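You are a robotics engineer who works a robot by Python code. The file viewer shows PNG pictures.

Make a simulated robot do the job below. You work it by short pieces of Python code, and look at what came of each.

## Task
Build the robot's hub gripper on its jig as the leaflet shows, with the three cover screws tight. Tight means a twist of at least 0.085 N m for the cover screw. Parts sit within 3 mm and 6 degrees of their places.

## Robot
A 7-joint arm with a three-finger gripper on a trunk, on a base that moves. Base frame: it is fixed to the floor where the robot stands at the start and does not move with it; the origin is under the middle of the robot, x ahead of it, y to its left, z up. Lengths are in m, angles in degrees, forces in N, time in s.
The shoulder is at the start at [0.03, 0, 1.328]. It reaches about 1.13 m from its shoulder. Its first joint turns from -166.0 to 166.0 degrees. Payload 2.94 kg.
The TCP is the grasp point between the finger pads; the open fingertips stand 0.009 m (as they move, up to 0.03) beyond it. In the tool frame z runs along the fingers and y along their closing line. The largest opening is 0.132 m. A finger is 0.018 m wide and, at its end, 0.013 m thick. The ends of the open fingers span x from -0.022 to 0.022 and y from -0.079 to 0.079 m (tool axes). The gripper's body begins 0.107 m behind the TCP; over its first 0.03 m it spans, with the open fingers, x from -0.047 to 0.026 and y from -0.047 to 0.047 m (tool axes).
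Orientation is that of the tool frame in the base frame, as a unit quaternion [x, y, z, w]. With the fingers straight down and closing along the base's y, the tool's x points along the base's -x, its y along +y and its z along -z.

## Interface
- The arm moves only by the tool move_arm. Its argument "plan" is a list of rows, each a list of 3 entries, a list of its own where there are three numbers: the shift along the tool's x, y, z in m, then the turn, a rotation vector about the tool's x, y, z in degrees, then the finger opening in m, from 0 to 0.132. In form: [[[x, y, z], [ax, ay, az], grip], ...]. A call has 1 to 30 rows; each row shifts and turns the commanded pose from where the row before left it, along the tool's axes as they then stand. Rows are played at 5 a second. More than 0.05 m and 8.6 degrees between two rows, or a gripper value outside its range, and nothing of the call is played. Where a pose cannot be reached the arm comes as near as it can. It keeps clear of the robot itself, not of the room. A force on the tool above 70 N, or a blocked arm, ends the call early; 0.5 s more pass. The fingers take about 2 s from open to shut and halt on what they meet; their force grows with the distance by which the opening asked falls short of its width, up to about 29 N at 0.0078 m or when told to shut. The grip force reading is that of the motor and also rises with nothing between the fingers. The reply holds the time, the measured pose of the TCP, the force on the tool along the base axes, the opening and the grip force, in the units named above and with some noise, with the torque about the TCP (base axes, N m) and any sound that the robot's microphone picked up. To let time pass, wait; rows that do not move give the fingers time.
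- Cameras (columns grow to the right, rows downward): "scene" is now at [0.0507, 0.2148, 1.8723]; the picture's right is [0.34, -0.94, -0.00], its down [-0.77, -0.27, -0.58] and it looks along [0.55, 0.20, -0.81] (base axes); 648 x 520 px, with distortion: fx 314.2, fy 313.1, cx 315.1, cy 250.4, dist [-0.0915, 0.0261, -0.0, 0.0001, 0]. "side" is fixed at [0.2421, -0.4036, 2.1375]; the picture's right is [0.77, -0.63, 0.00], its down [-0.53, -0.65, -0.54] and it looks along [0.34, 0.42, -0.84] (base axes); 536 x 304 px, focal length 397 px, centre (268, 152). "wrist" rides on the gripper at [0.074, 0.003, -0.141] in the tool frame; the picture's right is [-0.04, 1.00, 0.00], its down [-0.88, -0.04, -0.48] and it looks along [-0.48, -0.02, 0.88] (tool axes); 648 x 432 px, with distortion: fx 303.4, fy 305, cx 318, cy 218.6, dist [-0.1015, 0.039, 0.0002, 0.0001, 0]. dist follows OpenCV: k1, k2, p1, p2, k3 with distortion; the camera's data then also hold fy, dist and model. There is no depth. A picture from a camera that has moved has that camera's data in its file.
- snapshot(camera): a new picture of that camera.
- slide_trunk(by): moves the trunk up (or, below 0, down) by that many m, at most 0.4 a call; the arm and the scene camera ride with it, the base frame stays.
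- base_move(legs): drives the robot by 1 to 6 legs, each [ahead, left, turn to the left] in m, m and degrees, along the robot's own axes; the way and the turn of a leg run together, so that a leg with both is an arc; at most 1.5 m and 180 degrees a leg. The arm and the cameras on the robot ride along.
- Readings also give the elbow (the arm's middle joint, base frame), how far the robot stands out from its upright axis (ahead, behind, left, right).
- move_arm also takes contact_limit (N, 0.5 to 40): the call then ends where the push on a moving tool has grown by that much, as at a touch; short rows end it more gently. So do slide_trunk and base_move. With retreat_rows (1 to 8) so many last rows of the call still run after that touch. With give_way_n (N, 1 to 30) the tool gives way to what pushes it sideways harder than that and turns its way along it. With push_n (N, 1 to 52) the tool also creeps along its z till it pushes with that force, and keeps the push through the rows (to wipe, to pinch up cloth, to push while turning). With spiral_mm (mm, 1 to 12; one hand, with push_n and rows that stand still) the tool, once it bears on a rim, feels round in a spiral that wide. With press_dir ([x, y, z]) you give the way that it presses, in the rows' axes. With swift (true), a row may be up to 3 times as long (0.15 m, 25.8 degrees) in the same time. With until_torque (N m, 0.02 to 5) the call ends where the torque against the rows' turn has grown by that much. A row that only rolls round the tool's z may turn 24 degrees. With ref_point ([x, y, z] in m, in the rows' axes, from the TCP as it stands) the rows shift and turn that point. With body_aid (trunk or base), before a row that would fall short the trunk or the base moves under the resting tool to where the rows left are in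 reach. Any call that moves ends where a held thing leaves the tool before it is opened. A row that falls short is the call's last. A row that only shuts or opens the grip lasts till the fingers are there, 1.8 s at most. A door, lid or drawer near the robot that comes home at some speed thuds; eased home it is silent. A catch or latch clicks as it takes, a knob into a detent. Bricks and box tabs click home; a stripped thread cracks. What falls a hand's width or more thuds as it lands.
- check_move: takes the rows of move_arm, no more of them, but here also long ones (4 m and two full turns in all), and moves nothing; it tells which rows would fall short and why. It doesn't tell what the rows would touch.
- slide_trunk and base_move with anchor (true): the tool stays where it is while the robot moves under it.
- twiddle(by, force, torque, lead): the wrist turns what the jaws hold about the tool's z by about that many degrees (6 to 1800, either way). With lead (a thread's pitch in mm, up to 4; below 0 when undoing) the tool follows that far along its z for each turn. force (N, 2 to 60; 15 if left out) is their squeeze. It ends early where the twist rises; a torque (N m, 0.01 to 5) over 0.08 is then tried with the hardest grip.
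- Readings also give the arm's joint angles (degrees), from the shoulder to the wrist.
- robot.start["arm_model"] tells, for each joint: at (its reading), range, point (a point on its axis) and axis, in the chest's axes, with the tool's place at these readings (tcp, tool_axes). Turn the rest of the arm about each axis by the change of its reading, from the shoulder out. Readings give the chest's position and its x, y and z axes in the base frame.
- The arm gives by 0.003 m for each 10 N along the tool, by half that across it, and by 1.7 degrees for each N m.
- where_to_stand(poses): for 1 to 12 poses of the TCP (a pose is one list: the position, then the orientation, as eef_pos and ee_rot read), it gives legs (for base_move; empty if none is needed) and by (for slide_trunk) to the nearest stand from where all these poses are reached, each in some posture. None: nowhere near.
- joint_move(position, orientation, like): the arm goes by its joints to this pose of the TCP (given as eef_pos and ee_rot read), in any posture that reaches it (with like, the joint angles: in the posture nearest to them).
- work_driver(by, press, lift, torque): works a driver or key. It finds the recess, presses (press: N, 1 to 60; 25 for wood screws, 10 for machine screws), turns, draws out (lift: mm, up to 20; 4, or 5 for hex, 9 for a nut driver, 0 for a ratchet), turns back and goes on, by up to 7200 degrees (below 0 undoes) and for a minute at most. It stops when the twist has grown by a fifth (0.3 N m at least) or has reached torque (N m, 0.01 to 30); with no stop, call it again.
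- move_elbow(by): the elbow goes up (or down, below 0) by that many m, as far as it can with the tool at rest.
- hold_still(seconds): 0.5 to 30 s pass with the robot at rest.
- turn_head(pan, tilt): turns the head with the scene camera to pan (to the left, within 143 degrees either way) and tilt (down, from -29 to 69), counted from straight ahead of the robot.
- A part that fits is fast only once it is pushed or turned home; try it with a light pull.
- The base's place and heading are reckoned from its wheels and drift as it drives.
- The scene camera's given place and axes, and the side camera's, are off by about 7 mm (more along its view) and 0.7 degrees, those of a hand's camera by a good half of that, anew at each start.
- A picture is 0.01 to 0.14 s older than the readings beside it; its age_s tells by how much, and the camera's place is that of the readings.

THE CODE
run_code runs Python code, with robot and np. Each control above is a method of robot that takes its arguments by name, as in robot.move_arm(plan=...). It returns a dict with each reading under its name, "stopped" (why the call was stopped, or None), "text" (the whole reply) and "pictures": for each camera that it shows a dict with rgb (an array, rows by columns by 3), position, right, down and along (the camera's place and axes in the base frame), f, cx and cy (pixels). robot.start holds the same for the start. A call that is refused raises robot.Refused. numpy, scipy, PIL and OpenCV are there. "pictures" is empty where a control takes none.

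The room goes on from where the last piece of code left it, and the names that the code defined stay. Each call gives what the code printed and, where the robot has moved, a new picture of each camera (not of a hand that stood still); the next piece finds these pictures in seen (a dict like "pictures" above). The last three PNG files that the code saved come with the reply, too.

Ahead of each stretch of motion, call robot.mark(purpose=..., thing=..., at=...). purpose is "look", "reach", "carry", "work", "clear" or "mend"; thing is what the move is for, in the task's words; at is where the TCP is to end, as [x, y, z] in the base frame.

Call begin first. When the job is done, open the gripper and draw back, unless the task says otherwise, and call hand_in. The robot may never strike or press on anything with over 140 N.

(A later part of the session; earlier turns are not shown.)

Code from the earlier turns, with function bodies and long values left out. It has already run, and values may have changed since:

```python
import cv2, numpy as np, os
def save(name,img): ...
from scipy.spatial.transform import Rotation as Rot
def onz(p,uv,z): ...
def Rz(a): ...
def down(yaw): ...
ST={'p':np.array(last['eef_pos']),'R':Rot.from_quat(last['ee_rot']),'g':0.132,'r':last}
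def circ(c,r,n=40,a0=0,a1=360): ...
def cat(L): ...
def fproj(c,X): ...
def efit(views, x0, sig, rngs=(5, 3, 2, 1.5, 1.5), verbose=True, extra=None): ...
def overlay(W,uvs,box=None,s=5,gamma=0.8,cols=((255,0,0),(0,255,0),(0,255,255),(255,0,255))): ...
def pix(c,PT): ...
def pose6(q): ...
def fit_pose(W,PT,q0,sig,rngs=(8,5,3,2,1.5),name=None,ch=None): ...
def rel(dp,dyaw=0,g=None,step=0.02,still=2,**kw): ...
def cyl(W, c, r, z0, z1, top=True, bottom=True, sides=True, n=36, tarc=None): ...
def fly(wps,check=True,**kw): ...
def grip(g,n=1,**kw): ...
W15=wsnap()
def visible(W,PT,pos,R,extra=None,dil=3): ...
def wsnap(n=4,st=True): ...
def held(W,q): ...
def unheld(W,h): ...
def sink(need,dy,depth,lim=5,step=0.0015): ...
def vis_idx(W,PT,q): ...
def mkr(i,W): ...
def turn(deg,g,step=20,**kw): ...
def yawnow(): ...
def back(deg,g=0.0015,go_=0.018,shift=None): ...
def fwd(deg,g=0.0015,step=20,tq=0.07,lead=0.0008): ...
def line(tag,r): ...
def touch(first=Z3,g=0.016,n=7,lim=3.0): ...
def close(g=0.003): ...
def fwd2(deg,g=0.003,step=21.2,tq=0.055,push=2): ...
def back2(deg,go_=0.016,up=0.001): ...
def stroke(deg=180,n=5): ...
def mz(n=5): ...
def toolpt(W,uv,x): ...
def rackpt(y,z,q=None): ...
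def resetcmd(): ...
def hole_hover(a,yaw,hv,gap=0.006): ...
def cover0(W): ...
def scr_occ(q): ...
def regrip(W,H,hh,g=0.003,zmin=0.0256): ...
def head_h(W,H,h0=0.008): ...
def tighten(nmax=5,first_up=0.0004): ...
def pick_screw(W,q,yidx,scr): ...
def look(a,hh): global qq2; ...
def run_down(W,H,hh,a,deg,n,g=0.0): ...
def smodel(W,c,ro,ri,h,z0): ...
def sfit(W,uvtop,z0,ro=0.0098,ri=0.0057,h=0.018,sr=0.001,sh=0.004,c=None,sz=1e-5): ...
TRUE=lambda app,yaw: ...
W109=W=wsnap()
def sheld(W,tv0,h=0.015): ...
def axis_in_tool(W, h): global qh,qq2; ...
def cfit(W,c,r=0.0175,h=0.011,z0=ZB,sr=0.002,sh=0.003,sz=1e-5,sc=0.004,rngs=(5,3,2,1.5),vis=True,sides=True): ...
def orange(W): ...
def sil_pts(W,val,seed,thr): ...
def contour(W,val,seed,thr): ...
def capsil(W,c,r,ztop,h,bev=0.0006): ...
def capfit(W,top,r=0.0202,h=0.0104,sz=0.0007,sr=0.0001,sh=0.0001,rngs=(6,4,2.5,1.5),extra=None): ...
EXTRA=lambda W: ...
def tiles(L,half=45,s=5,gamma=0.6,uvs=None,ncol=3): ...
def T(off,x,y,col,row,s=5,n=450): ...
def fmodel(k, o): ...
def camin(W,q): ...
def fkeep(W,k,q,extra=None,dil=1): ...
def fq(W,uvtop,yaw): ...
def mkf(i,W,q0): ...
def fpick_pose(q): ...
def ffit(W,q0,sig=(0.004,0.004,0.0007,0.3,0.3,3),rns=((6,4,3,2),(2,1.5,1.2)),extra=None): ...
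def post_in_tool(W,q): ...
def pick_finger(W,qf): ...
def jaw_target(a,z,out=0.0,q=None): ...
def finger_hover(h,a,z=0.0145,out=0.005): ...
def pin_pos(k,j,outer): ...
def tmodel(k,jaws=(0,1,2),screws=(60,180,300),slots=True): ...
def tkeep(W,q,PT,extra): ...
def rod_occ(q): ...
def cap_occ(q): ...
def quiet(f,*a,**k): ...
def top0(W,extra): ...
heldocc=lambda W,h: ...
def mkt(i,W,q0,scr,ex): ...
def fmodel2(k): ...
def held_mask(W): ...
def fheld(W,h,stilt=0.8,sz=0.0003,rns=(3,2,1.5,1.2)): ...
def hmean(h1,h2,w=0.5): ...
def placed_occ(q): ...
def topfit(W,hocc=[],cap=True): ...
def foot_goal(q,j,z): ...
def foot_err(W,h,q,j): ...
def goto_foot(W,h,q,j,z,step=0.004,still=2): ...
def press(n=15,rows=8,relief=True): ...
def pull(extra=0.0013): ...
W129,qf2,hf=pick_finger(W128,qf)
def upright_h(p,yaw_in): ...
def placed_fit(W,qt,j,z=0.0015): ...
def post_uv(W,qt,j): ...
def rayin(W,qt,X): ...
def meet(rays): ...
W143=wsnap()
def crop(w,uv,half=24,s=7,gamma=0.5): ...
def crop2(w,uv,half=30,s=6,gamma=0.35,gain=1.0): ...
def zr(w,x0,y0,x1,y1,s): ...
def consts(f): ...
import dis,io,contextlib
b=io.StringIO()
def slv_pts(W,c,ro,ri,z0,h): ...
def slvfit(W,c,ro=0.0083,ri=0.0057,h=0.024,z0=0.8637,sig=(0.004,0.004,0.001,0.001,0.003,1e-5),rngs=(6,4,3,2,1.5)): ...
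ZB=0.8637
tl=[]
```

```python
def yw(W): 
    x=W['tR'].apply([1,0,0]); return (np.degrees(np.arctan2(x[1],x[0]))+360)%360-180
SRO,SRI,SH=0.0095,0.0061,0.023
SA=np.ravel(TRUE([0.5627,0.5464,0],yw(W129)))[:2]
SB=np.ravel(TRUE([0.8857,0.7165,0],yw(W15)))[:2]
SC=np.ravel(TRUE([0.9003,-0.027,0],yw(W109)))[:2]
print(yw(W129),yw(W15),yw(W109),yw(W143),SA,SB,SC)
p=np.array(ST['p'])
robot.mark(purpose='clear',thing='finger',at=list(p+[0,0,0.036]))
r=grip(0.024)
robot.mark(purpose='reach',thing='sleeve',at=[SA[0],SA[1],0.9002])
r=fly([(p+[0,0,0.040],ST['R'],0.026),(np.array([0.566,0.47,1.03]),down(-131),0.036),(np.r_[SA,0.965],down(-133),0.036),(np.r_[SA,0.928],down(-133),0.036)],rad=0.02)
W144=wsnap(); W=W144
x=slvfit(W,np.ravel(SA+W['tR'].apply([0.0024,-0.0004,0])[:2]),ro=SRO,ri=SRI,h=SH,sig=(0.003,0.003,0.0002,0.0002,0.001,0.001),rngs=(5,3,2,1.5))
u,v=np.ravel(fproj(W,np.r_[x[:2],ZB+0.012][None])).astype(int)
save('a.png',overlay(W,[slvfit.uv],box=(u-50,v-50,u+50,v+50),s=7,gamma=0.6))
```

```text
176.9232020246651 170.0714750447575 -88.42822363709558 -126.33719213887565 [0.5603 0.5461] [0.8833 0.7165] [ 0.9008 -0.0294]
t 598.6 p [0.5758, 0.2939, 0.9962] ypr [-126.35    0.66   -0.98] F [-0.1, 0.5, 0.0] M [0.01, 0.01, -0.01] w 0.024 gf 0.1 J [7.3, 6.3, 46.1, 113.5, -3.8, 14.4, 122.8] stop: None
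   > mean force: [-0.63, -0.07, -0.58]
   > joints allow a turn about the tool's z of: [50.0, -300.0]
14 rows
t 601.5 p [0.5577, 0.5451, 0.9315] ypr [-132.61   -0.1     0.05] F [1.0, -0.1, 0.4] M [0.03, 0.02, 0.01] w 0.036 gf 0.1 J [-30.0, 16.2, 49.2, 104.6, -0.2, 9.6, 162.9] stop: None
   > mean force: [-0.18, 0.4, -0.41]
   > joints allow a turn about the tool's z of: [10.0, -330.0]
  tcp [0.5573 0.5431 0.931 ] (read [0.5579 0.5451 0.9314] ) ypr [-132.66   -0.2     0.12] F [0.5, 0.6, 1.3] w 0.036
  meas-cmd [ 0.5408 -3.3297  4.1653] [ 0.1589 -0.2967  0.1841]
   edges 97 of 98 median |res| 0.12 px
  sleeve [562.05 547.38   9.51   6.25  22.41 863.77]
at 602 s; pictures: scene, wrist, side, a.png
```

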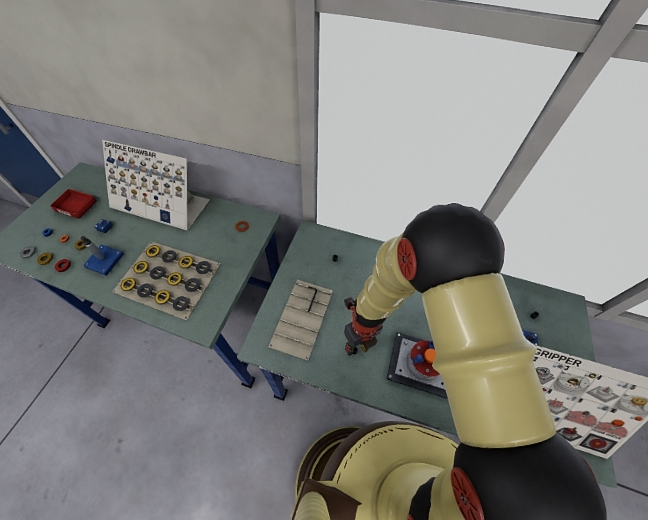

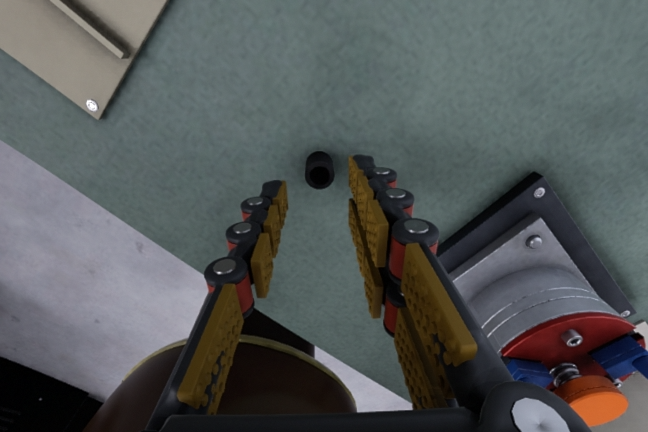

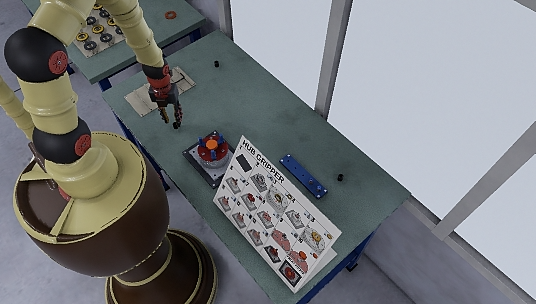

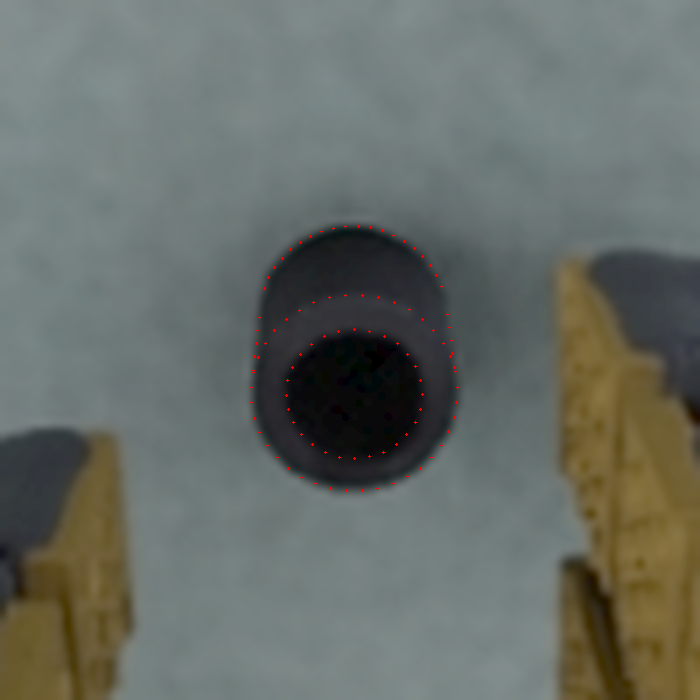

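```python
PADC=np.array([0.0024,-0.0003,0.0195])
def pneed(W,c): 
    d=np.r_[c[:2],0]-(W['tp']+W['tR'].apply(PADC)); d[2]=0; return d
need=pneed(W,x); print(need)
zg=ZB+SH-0.012+0.0255
dz=zg-W['tp'][2]
r=fly([(np.array(ST['p'])+need+[0,0,-0.010],ST['R'],0.034),(np.array(ST['p'])+need+[0,0,dz+0.0005],ST['R'],0.034)],rad=0.004)
W145=wsnap(); W=W145
x=slvfit(W,x,ro=SRO,ri=SRI,h=SH,sig=(0.002,0.002,0.0002,0.0002,0.001,0.001),rngs=(4,3,2,1.5))
print('in tool',W['tR'].inv().apply(np.r_[x[:2],x[4]+x[5]]-W['tp'])*1000, pneed(W,x))
u,v=np.ravel(fproj(W,np.r_[x[:2],ZB+0.012][None])).astype(int)
save('a.png',overlay(W,[slvfit.uv],box=(u-50,v-50,u+50,v+50),s=7,gamma=0.6))
```

```text
[0.0033 0.0023 0.    ]
6 rows
t 603.7 p [0.5634, 0.5494, 0.9] ypr [-132.72   -0.41   -0.07] F [-0.3, -0.4, -0.8] M [-0.01, 0.0, -0.01] w 0.0339 gf 0.1 J [-30.2, 20.5, 50.4, 101.0, -1.3, 7.5, 164.3] stop: None
   > mean force: [0.51, -0.05, -0.1]
   > joints allow a turn about the tool's z of: [10.0, -330.0]
  tcp [0.562  0.548  0.9001] (read [0.5633 0.5494 0.9001] ) ypr [-132.74   -0.31   -0.07] F [0.6, 0.2, 0.3] w 0.0339
  meas-cmd [ 2.1383 -0.6168  3.5835] [-0.0302 -0.3987  0.0987]
   edges 98 of 98 median |res| 0.17 px
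  sleeve [561.75 548.21   9.51   6.23  22.97 863.79]
in tool [-0.0635 -0.4202 13.3373] [-0.0018 -0.0017  0.    ]
at 604 s; pictures: scene, wrist, side, a.png
```

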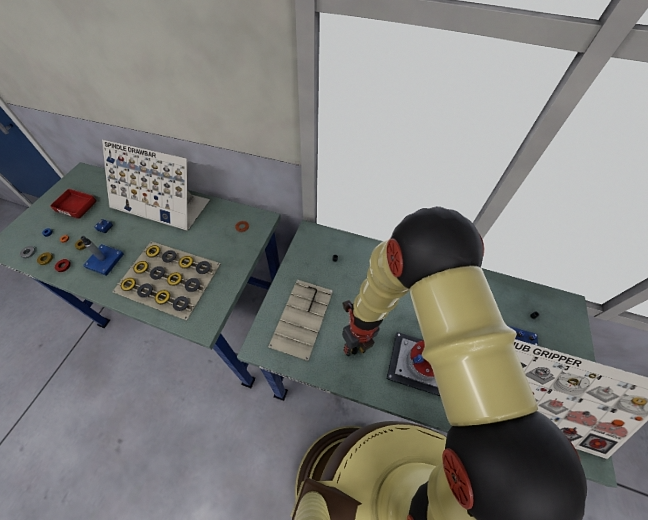

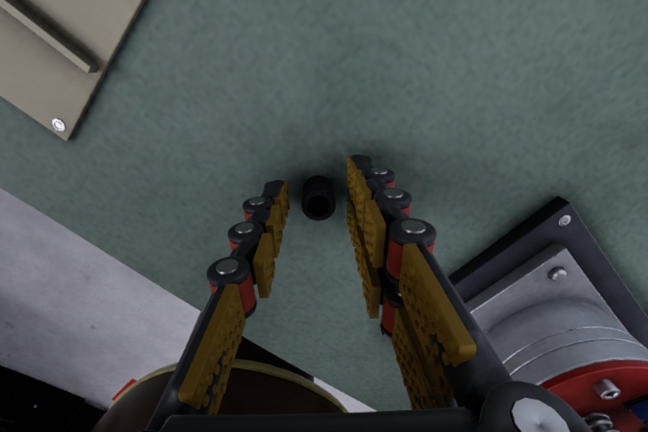

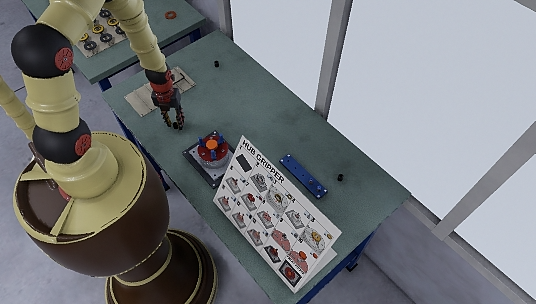

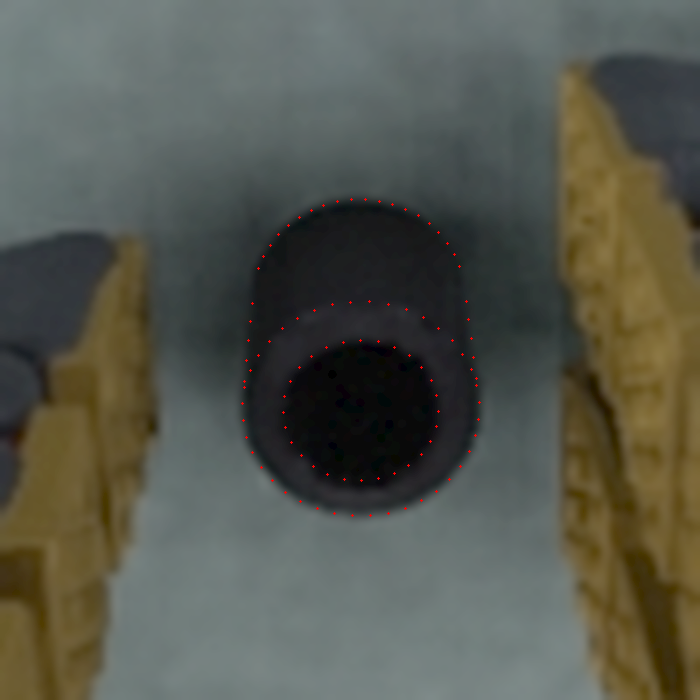

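```python
need=pneed(W,x)
r=rel(need*0.9,0,g=0.028,still=1)
r=grip(0.008,2)
W146=wsnap(); W=W146
def slv_model(W,p,R,ro=SRO,ri=SRI,h=SH):
    # p: centre of the top face, R: axes (z up along the sleeve); points in the part's frame
    cam=R.inv().apply(np.array(W['position'])-p)
    Wl={'position':cam}
    return cat([cyl(Wl,np.zeros(2),ro,-h,0,n=40),circ((0,0,0),ri,28)])
def slv_held(W,h,stilt=0.6,rngs=(3,2,1.5,1.2),sz=0.0004):
    q0=unheld(W,h); p,R=pose6(q0)
    PT=slv_model(W,p,R,ri=0.0062)
    PT=visible(W,PT,p,R,None,2)
    q=fit_pose(W,PT,q0,(0.002,0.002,sz,stilt,stilt,1e-3),rngs=rngs)
    slv_held.uv=fit_pose.uv
    h=held(W,q); ax=h[1].apply([0,0,-1])
    print('  held sleeve top',np.round(h[0]*1000,2),'bottom',np.round((h[0]+ax*SH)*1000,2),'lean',np.round(np.degrees(ax[:2]),2))
    return h
h0=held(W,np.r_[(W['tp']+W['tR'].apply([0.0024,-0.0003,0.0134]))[:2],ZB+SH,0,0,0])
hs=slv_held(W,h0,stilt=0.3)
save('a.png',overlay(W,[slv_held.uv],box=(270,145,370,245),s=8,gamma=0.5))
```

```text
t 605.3 p [0.562, 0.5474, 0.8997] ypr [-132.72   -0.3    -0.12] F [0.7, 0.4, -0.3] M [0.04, 0.0, -0.02] w 0.0278 gf 0.1 J [-30.1, 20.5, 50.5, 101.2, -1.6, 7.5, 164.4] stop: None
   > joints allow a turn about the tool's z of: [10.0, -330.0]
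t 606.5 p [0.5619, 0.5475, 0.9] ypr [-132.72    0.05    0.1 ] F [1.7, -0.8, 2.3] M [-0.06, -0.04, -0.02] w 0.018 gf 25.8 J [-30.0, 20.7, 50.1, 101.4, -0.2, 7.6, 162.9] stop: None
   > mean force: [0.53, -0.28, 0.97]
   > joints allow a turn about the tool's z of: [10.0, -330.0]
  tcp [0.5614 0.5456 0.9005] (read [0.5619 0.5475 0.9   ] ) ypr [-132.74   -0.02    0.01] F [1.4, -0.6, 1.3] w 0.018
  meas-cmd [ 3.1695 -1.4663  3.9505] [ 0.0551 -0.1178  0.1017]
   edges 62 of 65 median |res| 0.19 px
  held sleeve top [ 1.81 -0.16 13.7 ] bottom [ 1.84 -0.19 36.7 ] lean [ 0.07 -0.08]
at 607 s; pictures: scene, wrist, side, a.png
```

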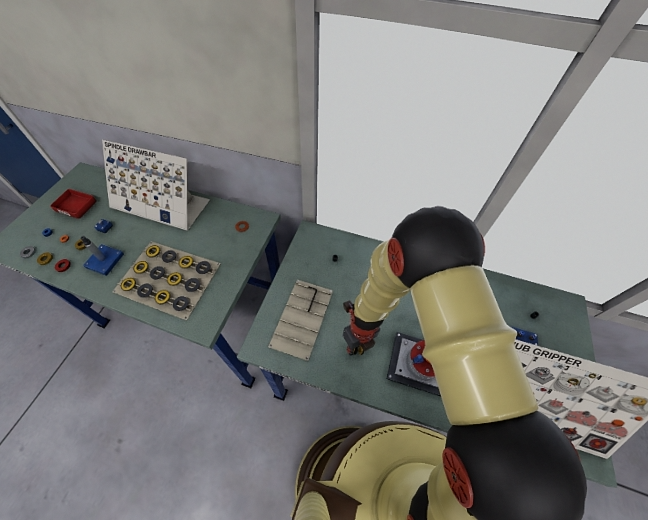

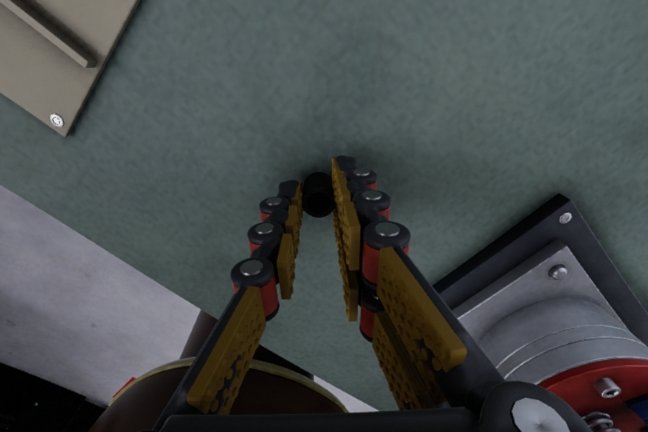

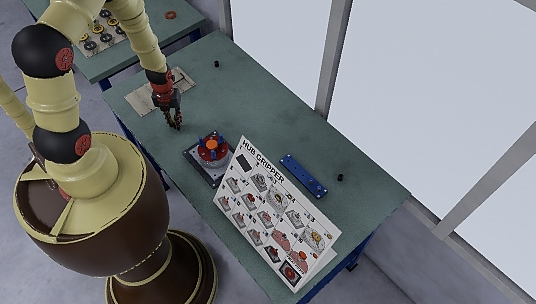

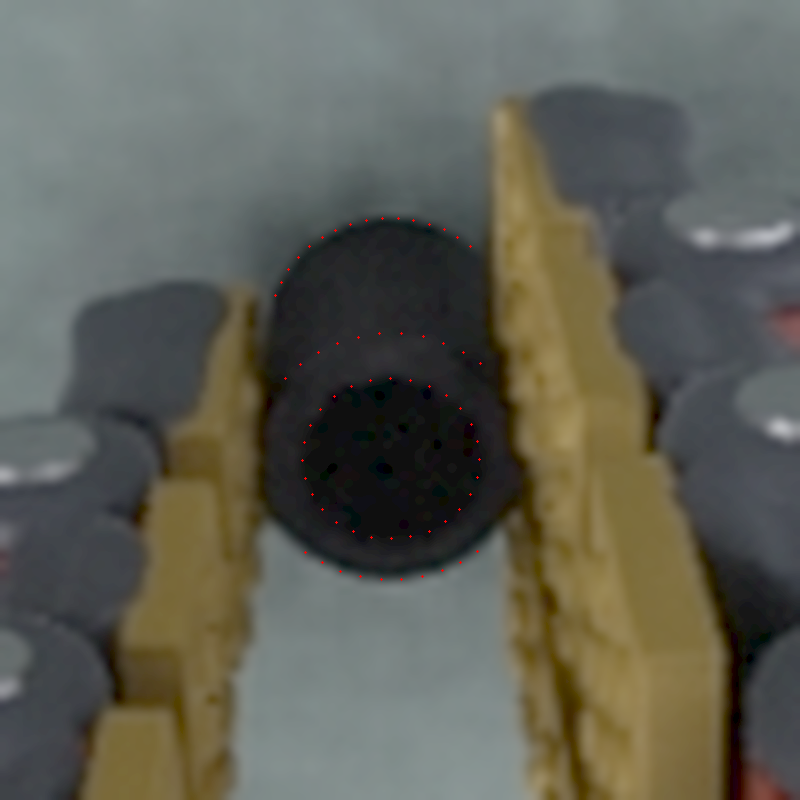

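```python
QCc=np.array([0.5950,0.3285,0.9394])
def postxy(j): return QCc[:2]+0.0426*np.array([np.cos(np.radians(1.5+120*j)),np.sin(np.radians(1.5+120*j))])
P2=postxy(2)
p=np.array(ST['p'])
robot.mark(purpose='carry',thing='sleeve',at=[P2[0],P2[1],0.990])
r=fly([(p+[0,0,0.05],ST['R'],0.008),(np.array([0.566,0.46,1.05]),down(-133),0.008),(np.r_[P2+[0,0.001],1.055],down(-133),0.008),(np.r_[P2+[0,0.001],1.042],down(-133),0.008)],rad=0.03)
W147=wsnap(); W=W147
hs=slv_held(W,hs,stilt=0.5)
def slvocc(W,h):
    a=np.linspace(0,2*np.pi,16,endpoint=False)
    L=np.vstack([np.c_[0.0098*np.cos(a),0.0098*np.sin(a),np.full(16,z)] for z in (0,-SH)])
    return [W['tp']+W['tR'].apply(h[0]+h[1].apply(L))]
qt=topfit(W,slvocc(W,hs))
save('a.png',overlay(W,[slv_held.uv,topfit.uv],box=(200,20,440,240),s=5,gamma=0.6))
```

```text
14 rows
t 610.1 p [0.5739, 0.2915, 1.0401] ypr [-133.23    0.11   -0.05] F [-0.3, -0.7, 0.2] M [0.01, -0.04, -0.02] w 0.018 gf 24.9 J [8.2, 0.6, 43.3, 116.7, -0.2, 19.3, 125.2] stop: None
   > mean force: [-0.07, -0.01, 0.23]
   > joints allow a turn about the tool's z of: [40.0, -290.0]
  tcp [0.5733 0.291  1.0413] (read [0.574  0.2915 1.04  ] ) ypr [-133.13    0.04   -0.08] F [0.1, -0.5, -0.7] w 0.018
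  meas-cmd [ 1.9803 -2.6263  3.0568] [-0.0295 -0.0781 -0.0288]
   edges 65 of 65 median |res| 0.23 px
  held sleeve top [ 1.74 -0.29 13.72] bottom [ 1.75 -0.23 36.72] lean [0.04 0.14]
  top [0.5962 0.331  0.9394 0.3474 0.0736 1.5464] edges 138 vs flange [-0.2296 -0.0145 -0.0049]
at 611 s; pictures: scene, wrist, side, a.png
```

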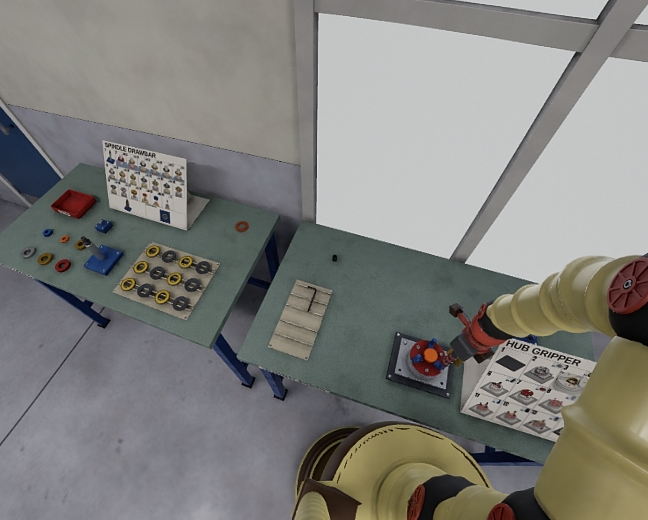

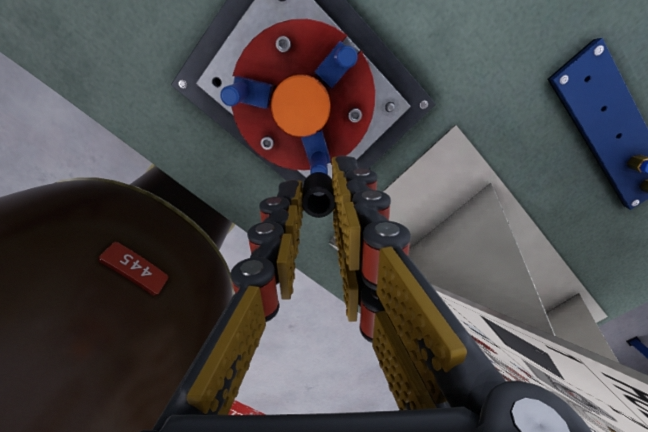

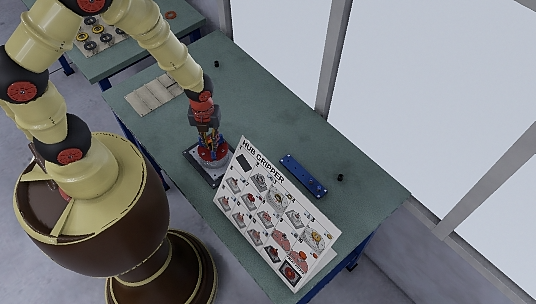

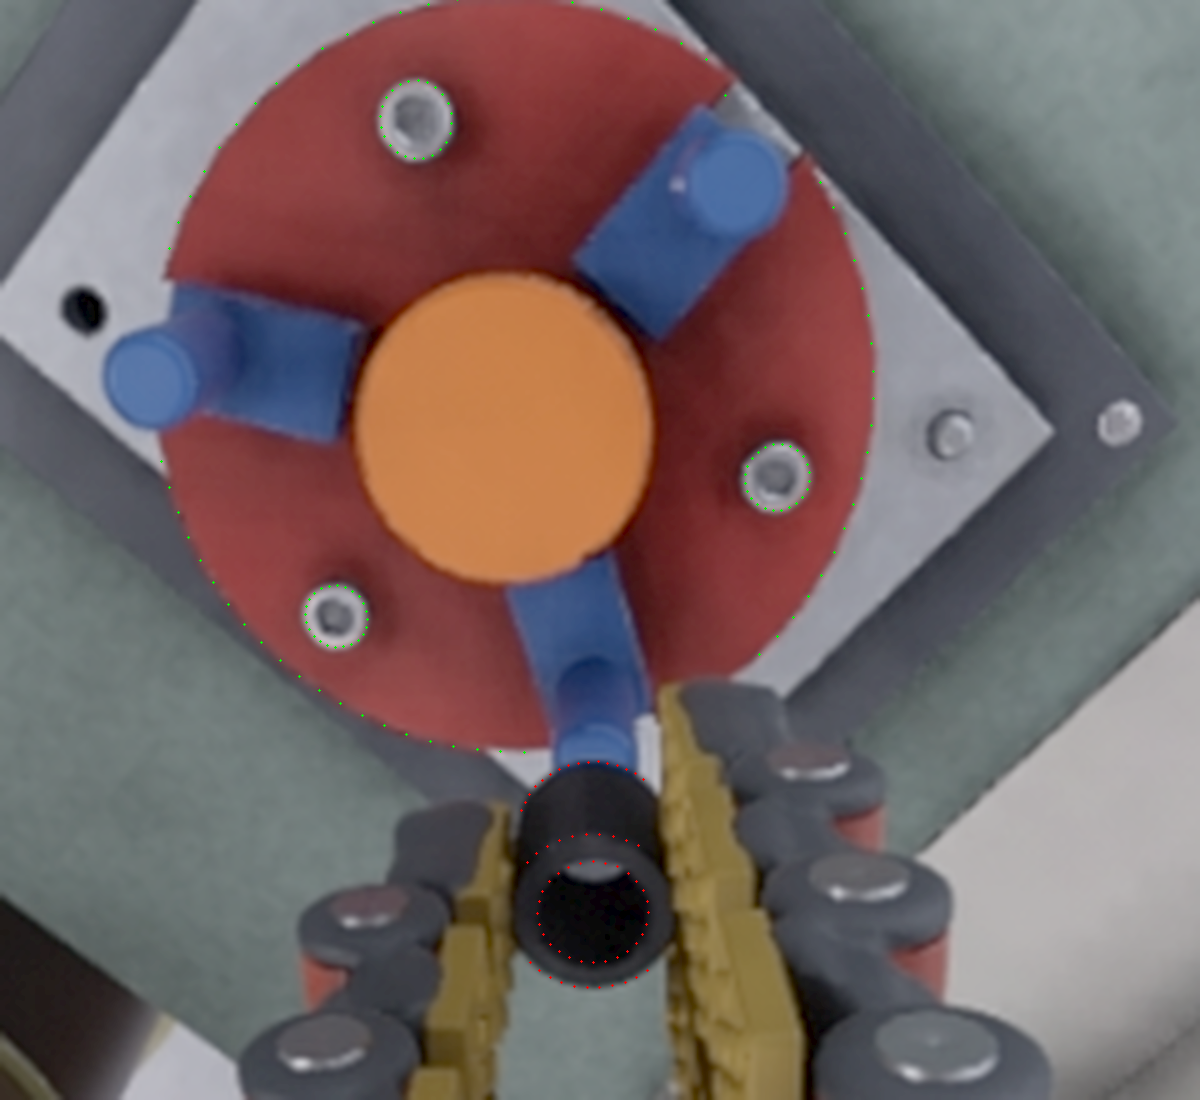

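```python
PZ=0.0465; PR=0.0057
def post_pts(W,qt,j,x):
    # x: radial, tangential, ztop, radius   (cover frame, jaw j)
    p,R=pose6(qt); Rj=R*Rz(120*j)
    cam=Rj.inv().apply(np.array(W['position'])-p)
    c=np.array(x[:2]); d=cam[:2]-c; a=np.degrees(np.arctan2(d[1],d[0]))
    far=circ((c[0],c[1],x[2]-0.0008),x[3],20,a+95,a+265)
    near=circ((c[0],c[1],x[2]),x[3]-0.0008,20,a-90,a+90)
    sid=cyl({'position':cam},c,x[3],0.016,x[2]-0.001,top=False,bottom=False)
    P,T=cat([far,near,sid])
    return p+Rj.apply(P),Rj.apply(T)
def postfit(W,qt,j,occ=[],x0=(0.0426,0,PZ,PR),sig=(0.001,0.001,1e-5,0.0001),rngs=(2.5,2,1.5,1.2)):
    PT0=post_pts(W,qt,j,x0)
    vis=visible(W,PT0,np.zeros(3),Rot.identity(),occ if occ else None,1)
    ok=np.array([np.any(np.all(np.abs(vis[0]-q)<1e-9,axis=1)) for q in PT0[0]])
    def fn(x): return pix(W,tuple(a[ok] for a in post_pts(W,qt,j,x)))
    x=efit([(W,fn)],np.array(x0),sig,rngs)
    postfit.uv=fn(x)[0]; print('  post',j,np.round(x*1000,2),'sd',np.round(efit.sd*1000,2))
    return x
uv=[]
for j in range(3):
    x=postfit(W,qt,j,slvocc(W,hs)); uv.append(postfit.uv)
save('a.png',overlay(W,uv,box=(210,30,380,200),s=7,gamma=0.6))
```

```text
edges 49 of 50 median |res| 0.11 px
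  post 0 [42.49 -0.29 46.5   5.8 ] sd [0.07 0.07 0.01 0.04]
   edges 48 of 50 median |res| 0.37 px
  post 1 [43.25 -0.28 46.5   6.06] sd [0.09 0.08 0.01 0.05]
   edges 16 of 17 median |res| 0.12 px
  post 2 [41.44  0.53 46.5   5.72] sd [0.17 0.14 0.01 0.09]
at 611 s; pictures: a.png
```

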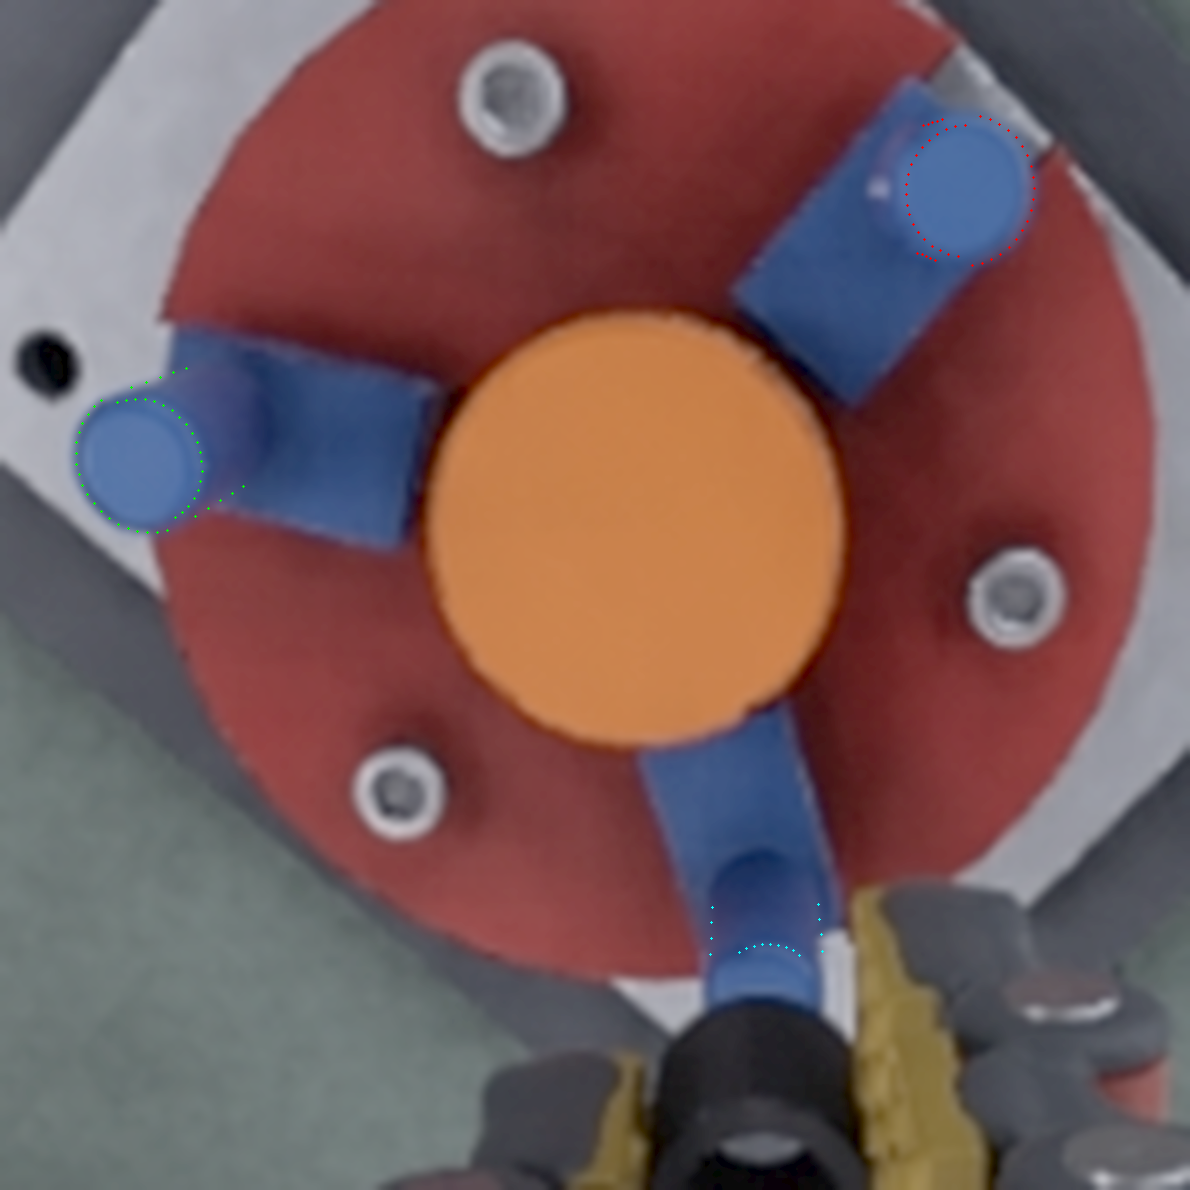

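```python
PX={0:(0.0424,-0.0002),1:(0.0428,-0.0002),2:(0.0418,0.0003)}
def post_top(qt,j):
    p,R=pose6(qt); return p+(R*Rz(120*j)).apply([PX[j][0],PX[j][1],PZ])
def slv_err(W,h,qt,j):
    b=W['tp']+W['tR'].apply(h[0]+h[1].apply([0,0,-SH]))
    e=post_top(qt,j)-b
    ax=(W['tR']*h[1]).apply([0,0,1]); az=pose6(qt)[1].apply([0,0,1])
    print('  post top - sleeve bottom (mm)',np.round(e*1000,2),'axis diff deg',np.round(np.degrees((ax-az)[:2]),2))
    return e
e=slv_err(W,hs,qt,2)
r=rel(e+[0,0,0.003],0,step=0.006,still=2)
W148=wsnap(); W=W148
hs=slv_held(W,hs,stilt=0.3); qt=topfit(W,slvocc(W,hs)); e=slv_err(W,hs,qt,2)
save('a.png',overlay(W,[slv_held.uv,topfit.uv],box=(260,130,380,240),s=8,gamma=0.6))
```

```text
post top - sleeve bottom (mm) [  2.27   1.42 -18.94] axis diff deg [-0.17  0.5 ]
t 611.7 p [0.5749, 0.2937, 1.0245] ypr [-133.23    0.11   -0.05] F [0.3, 0.9, 0.2] M [0.02, -0.01, 0.01] w 0.018 gf 25.4 J [7.8, 2.5, 44.6, 115.5, -0.2, 17.2, 125.5] stop: None
   > mean force: [0.21, 0.16, -0.3]
   > joints allow a turn about the tool's z of: [40.0, -290.0]
  tcp [0.5754 0.2937 1.0243] (read [0.5749 0.2938 1.0247] ) ypr [-133.15    0.11   -0.14] F [0.4, 0.1, 0.3] w 0.018
  meas-cmd [ 1.8559 -1.3616  2.009 ] [-0.0802 -0.0117 -0.0435]
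   edges 66 of 66 median |res| 0.27 px
  held sleeve top [ 1.72 -0.33 13.71] bottom [ 1.78 -0.24 36.71] lean [0.15 0.24]
  top [0.5966 0.3312 0.9395 0.3119 0.0791 1.5327] edges 131 vs flange [-0.1681  0.0305  0.3314]
  post top - sleeve bottom (mm) [ 0.55 -1.   -1.82] axis diff deg [-0.25  0.5 ]
at 612 s; pictures: scene, wrist, side, a.png
```

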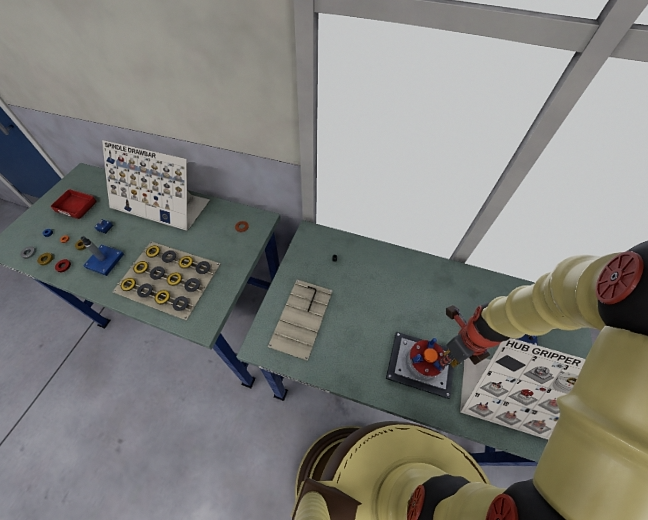

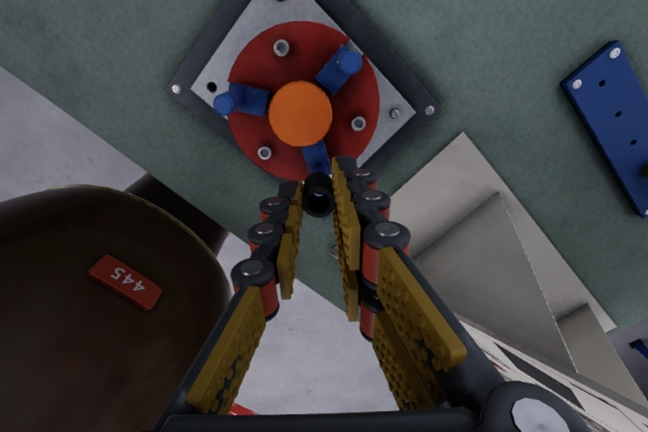

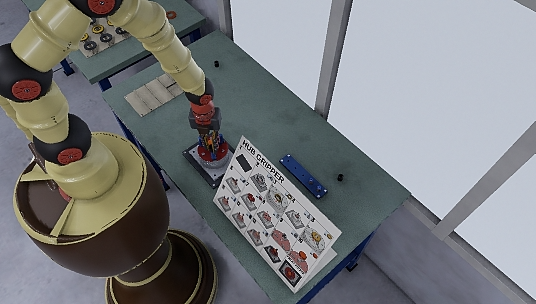

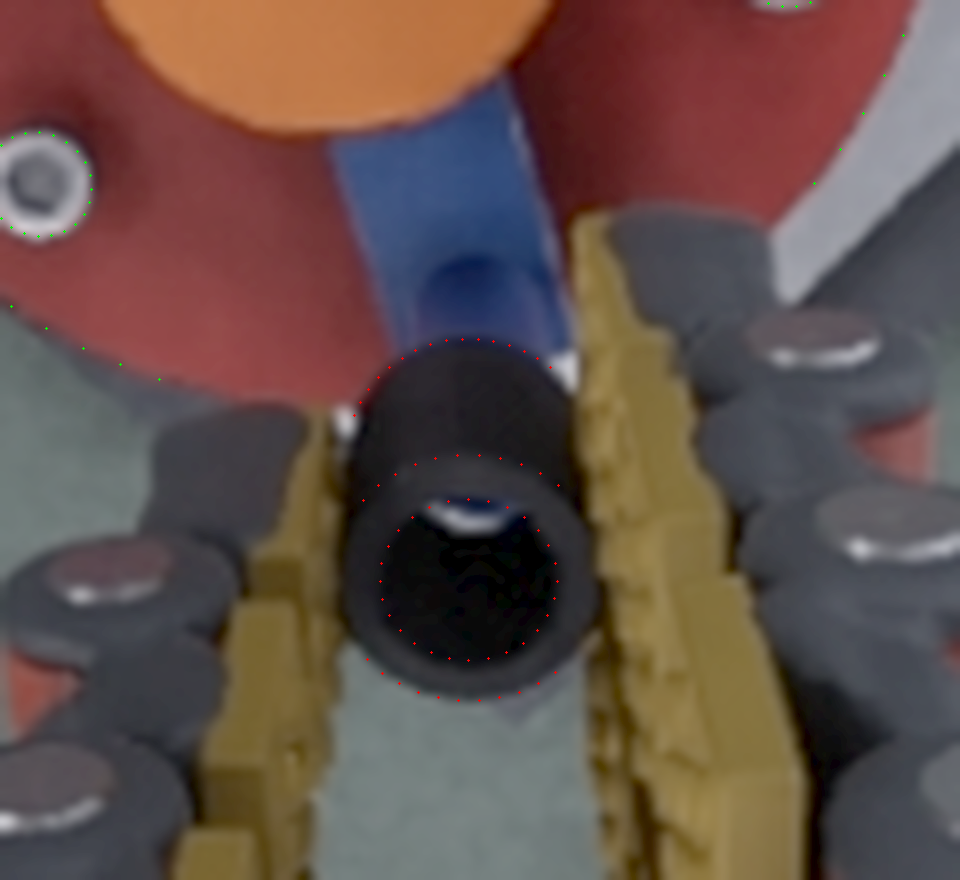

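```python
need=e.copy(); need[2]=0
r=sink(need,0,0.007,lim=3.5,step=0.0012)
if r['stopped'] is None:
    r=sink(np.zeros(3),0,0.030,lim=5,step=0.0025)
W149=wsnap(); W=W149
hs=slv_held(W,hs,stilt=0.3); qt=topfit(W,slvocc(W,hs)); e=slv_err(W,hs,qt,2)
save('a.png',overlay(W,[slv_held.uv,topfit.uv],box=(260,130,380,240),s=8,gamma=0.6))
```

```text
t 614.0 p [0.5761, 0.2932, 1.0222] ypr [-133.23    0.16   -0.2 ] F [-1.1, -0.3, 0.7] M [0.02, 0.04, -0.01] w 0.018 gf 25.7 J [7.9, 3.1, 44.7, 115.1, -0.2, 17.1, 125.5] stop: stopped in row 6: the force on the tool changed by as much as was asked; the commanded pose now lies on the row's line, as far along as the tool got
   > joints allow a turn about the tool's z of: [40.0, -290.0]
   > stopped in row 6: the force on the tool changed by as much as was asked; the commanded pose now lies on the row's line, as far along as the tool got
  tcp [0.5762 0.2917 1.0214] (read [0.5762 0.2932 1.0222] ) ypr [-133.17    0.14   -0.16] F [-0.5, 1.0, 0.7] w 0.018
  meas-cmd [ 2.0924 -2.3959 -0.8148] [-0.1003  0.0265 -0.0686]
   edges 65 of 65 median |res| 0.27 px
  held sleeve top [ 1.61 -0.36 13.74] bottom [ 1.75 -0.23 36.74] lean [0.36 0.32]
  top [0.5962 0.3303 0.9395 0.3223 0.0959 1.5183] edges 131 vs flange [-0.1841  0.0884  0.2245]
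  post top - sleeve bottom (mm) [-0.52  0.18  1.22] axis diff deg [-0.43  0.44]
at 614 s; pictures: scene, wrist, side, a.png
```

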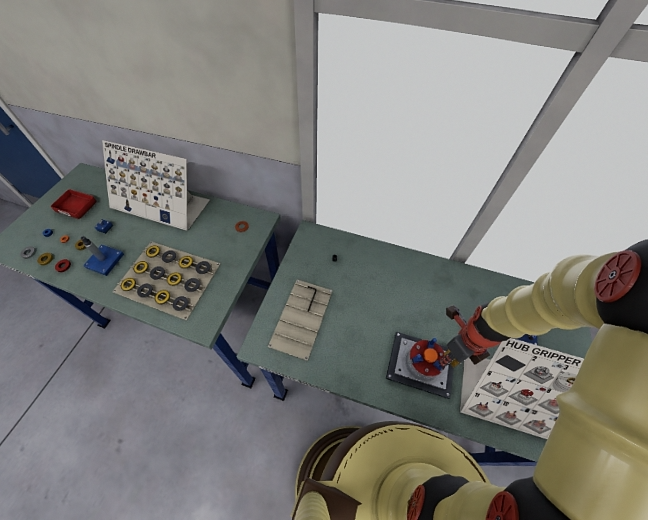

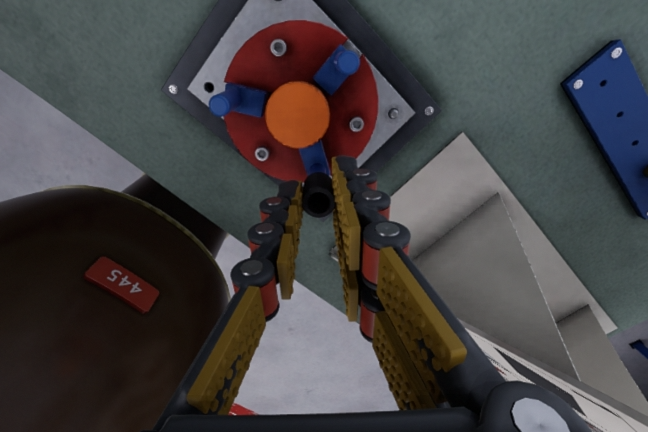

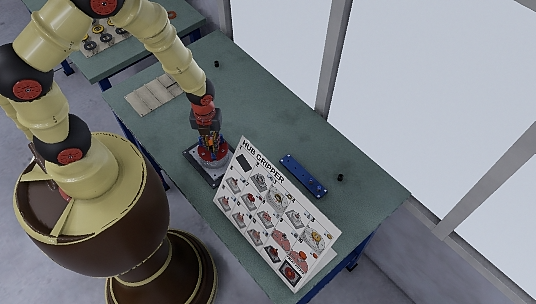

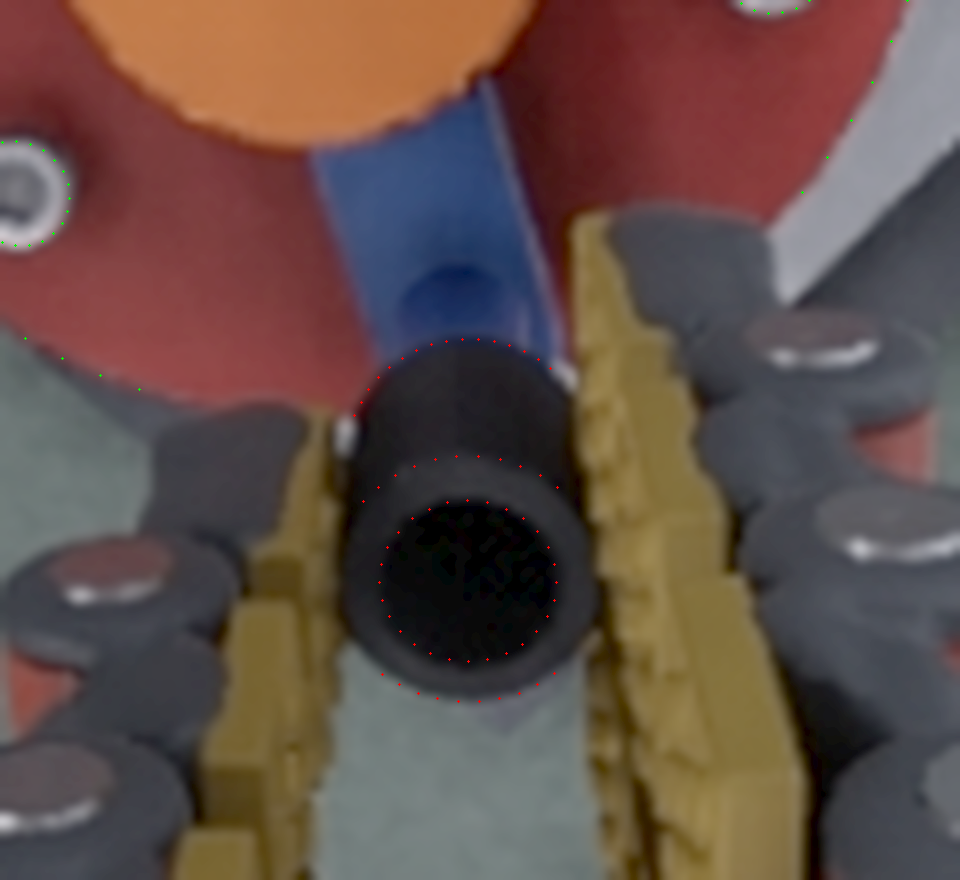

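```python
need=e.copy(); need[2]=0
r=sink(need,0,0.006,lim=7,step=0.001)
if r['stopped'] is None:
    r=sink(np.zeros(3),0,0.029,lim=6,step=0.0025)
W150=wsnap(); W=W150
hs=slv_held(W,hs,stilt=0.3); qt=topfit(W,slvocc(W,hs)); e=slv_err(W,hs,qt,2)
save('a.png',overlay(W,[slv_held.uv,topfit.uv],box=(260,130,380,240),s=8,gamma=0.6))
```

```text
t 616.1 p [0.576, 0.2933, 1.0219] ypr [-133.23    0.16   -0.2 ] F [-0.9, -0.4, 2.0] M [0.0, 0.01, 0.0] w 0.018 gf 25.5 J [7.9, 3.1, 44.7, 115.1, -0.3, 17.0, 125.6] stop: stopped in row 6: the force on the tool changed by as much as was asked; the commanded pose now lies on the row's line, as far along as the tool got
   > joints allow a turn about the tool's z of: [40.0, -290.0]
   > stopped in row 6: the force on the tool changed by as much as was asked; the commanded pose now lies on the row's line, as far along as the tool got
  tcp [0.5754 0.2916 1.0217] (read [0.5762 0.2928 1.0206] ) ypr [-133.17    0.04   -0.11] F [-1.3, 0.5, 0.6] w 0.018
  meas-cmd [ 1.7717 -2.6732 -0.1592] [-0.0529 -0.082  -0.0678]
   edges 65 of 65 median |res| 0.24 px
  held sleeve top [ 1.62 -0.33 13.78] bottom [ 1.79 -0.19 36.78] lean [0.41 0.34]
  top [0.5963 0.3299 0.9403 0.3332 0.105  1.5397] edges 130 vs flange [-0.2518  0.0502  0.1283]
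  post top - sleeve bottom (mm) [ 0.27 -0.21  1.66] axis diff deg [-0.6   0.37]
at 618 s; pictures: scene, wrist, side, a.png
```

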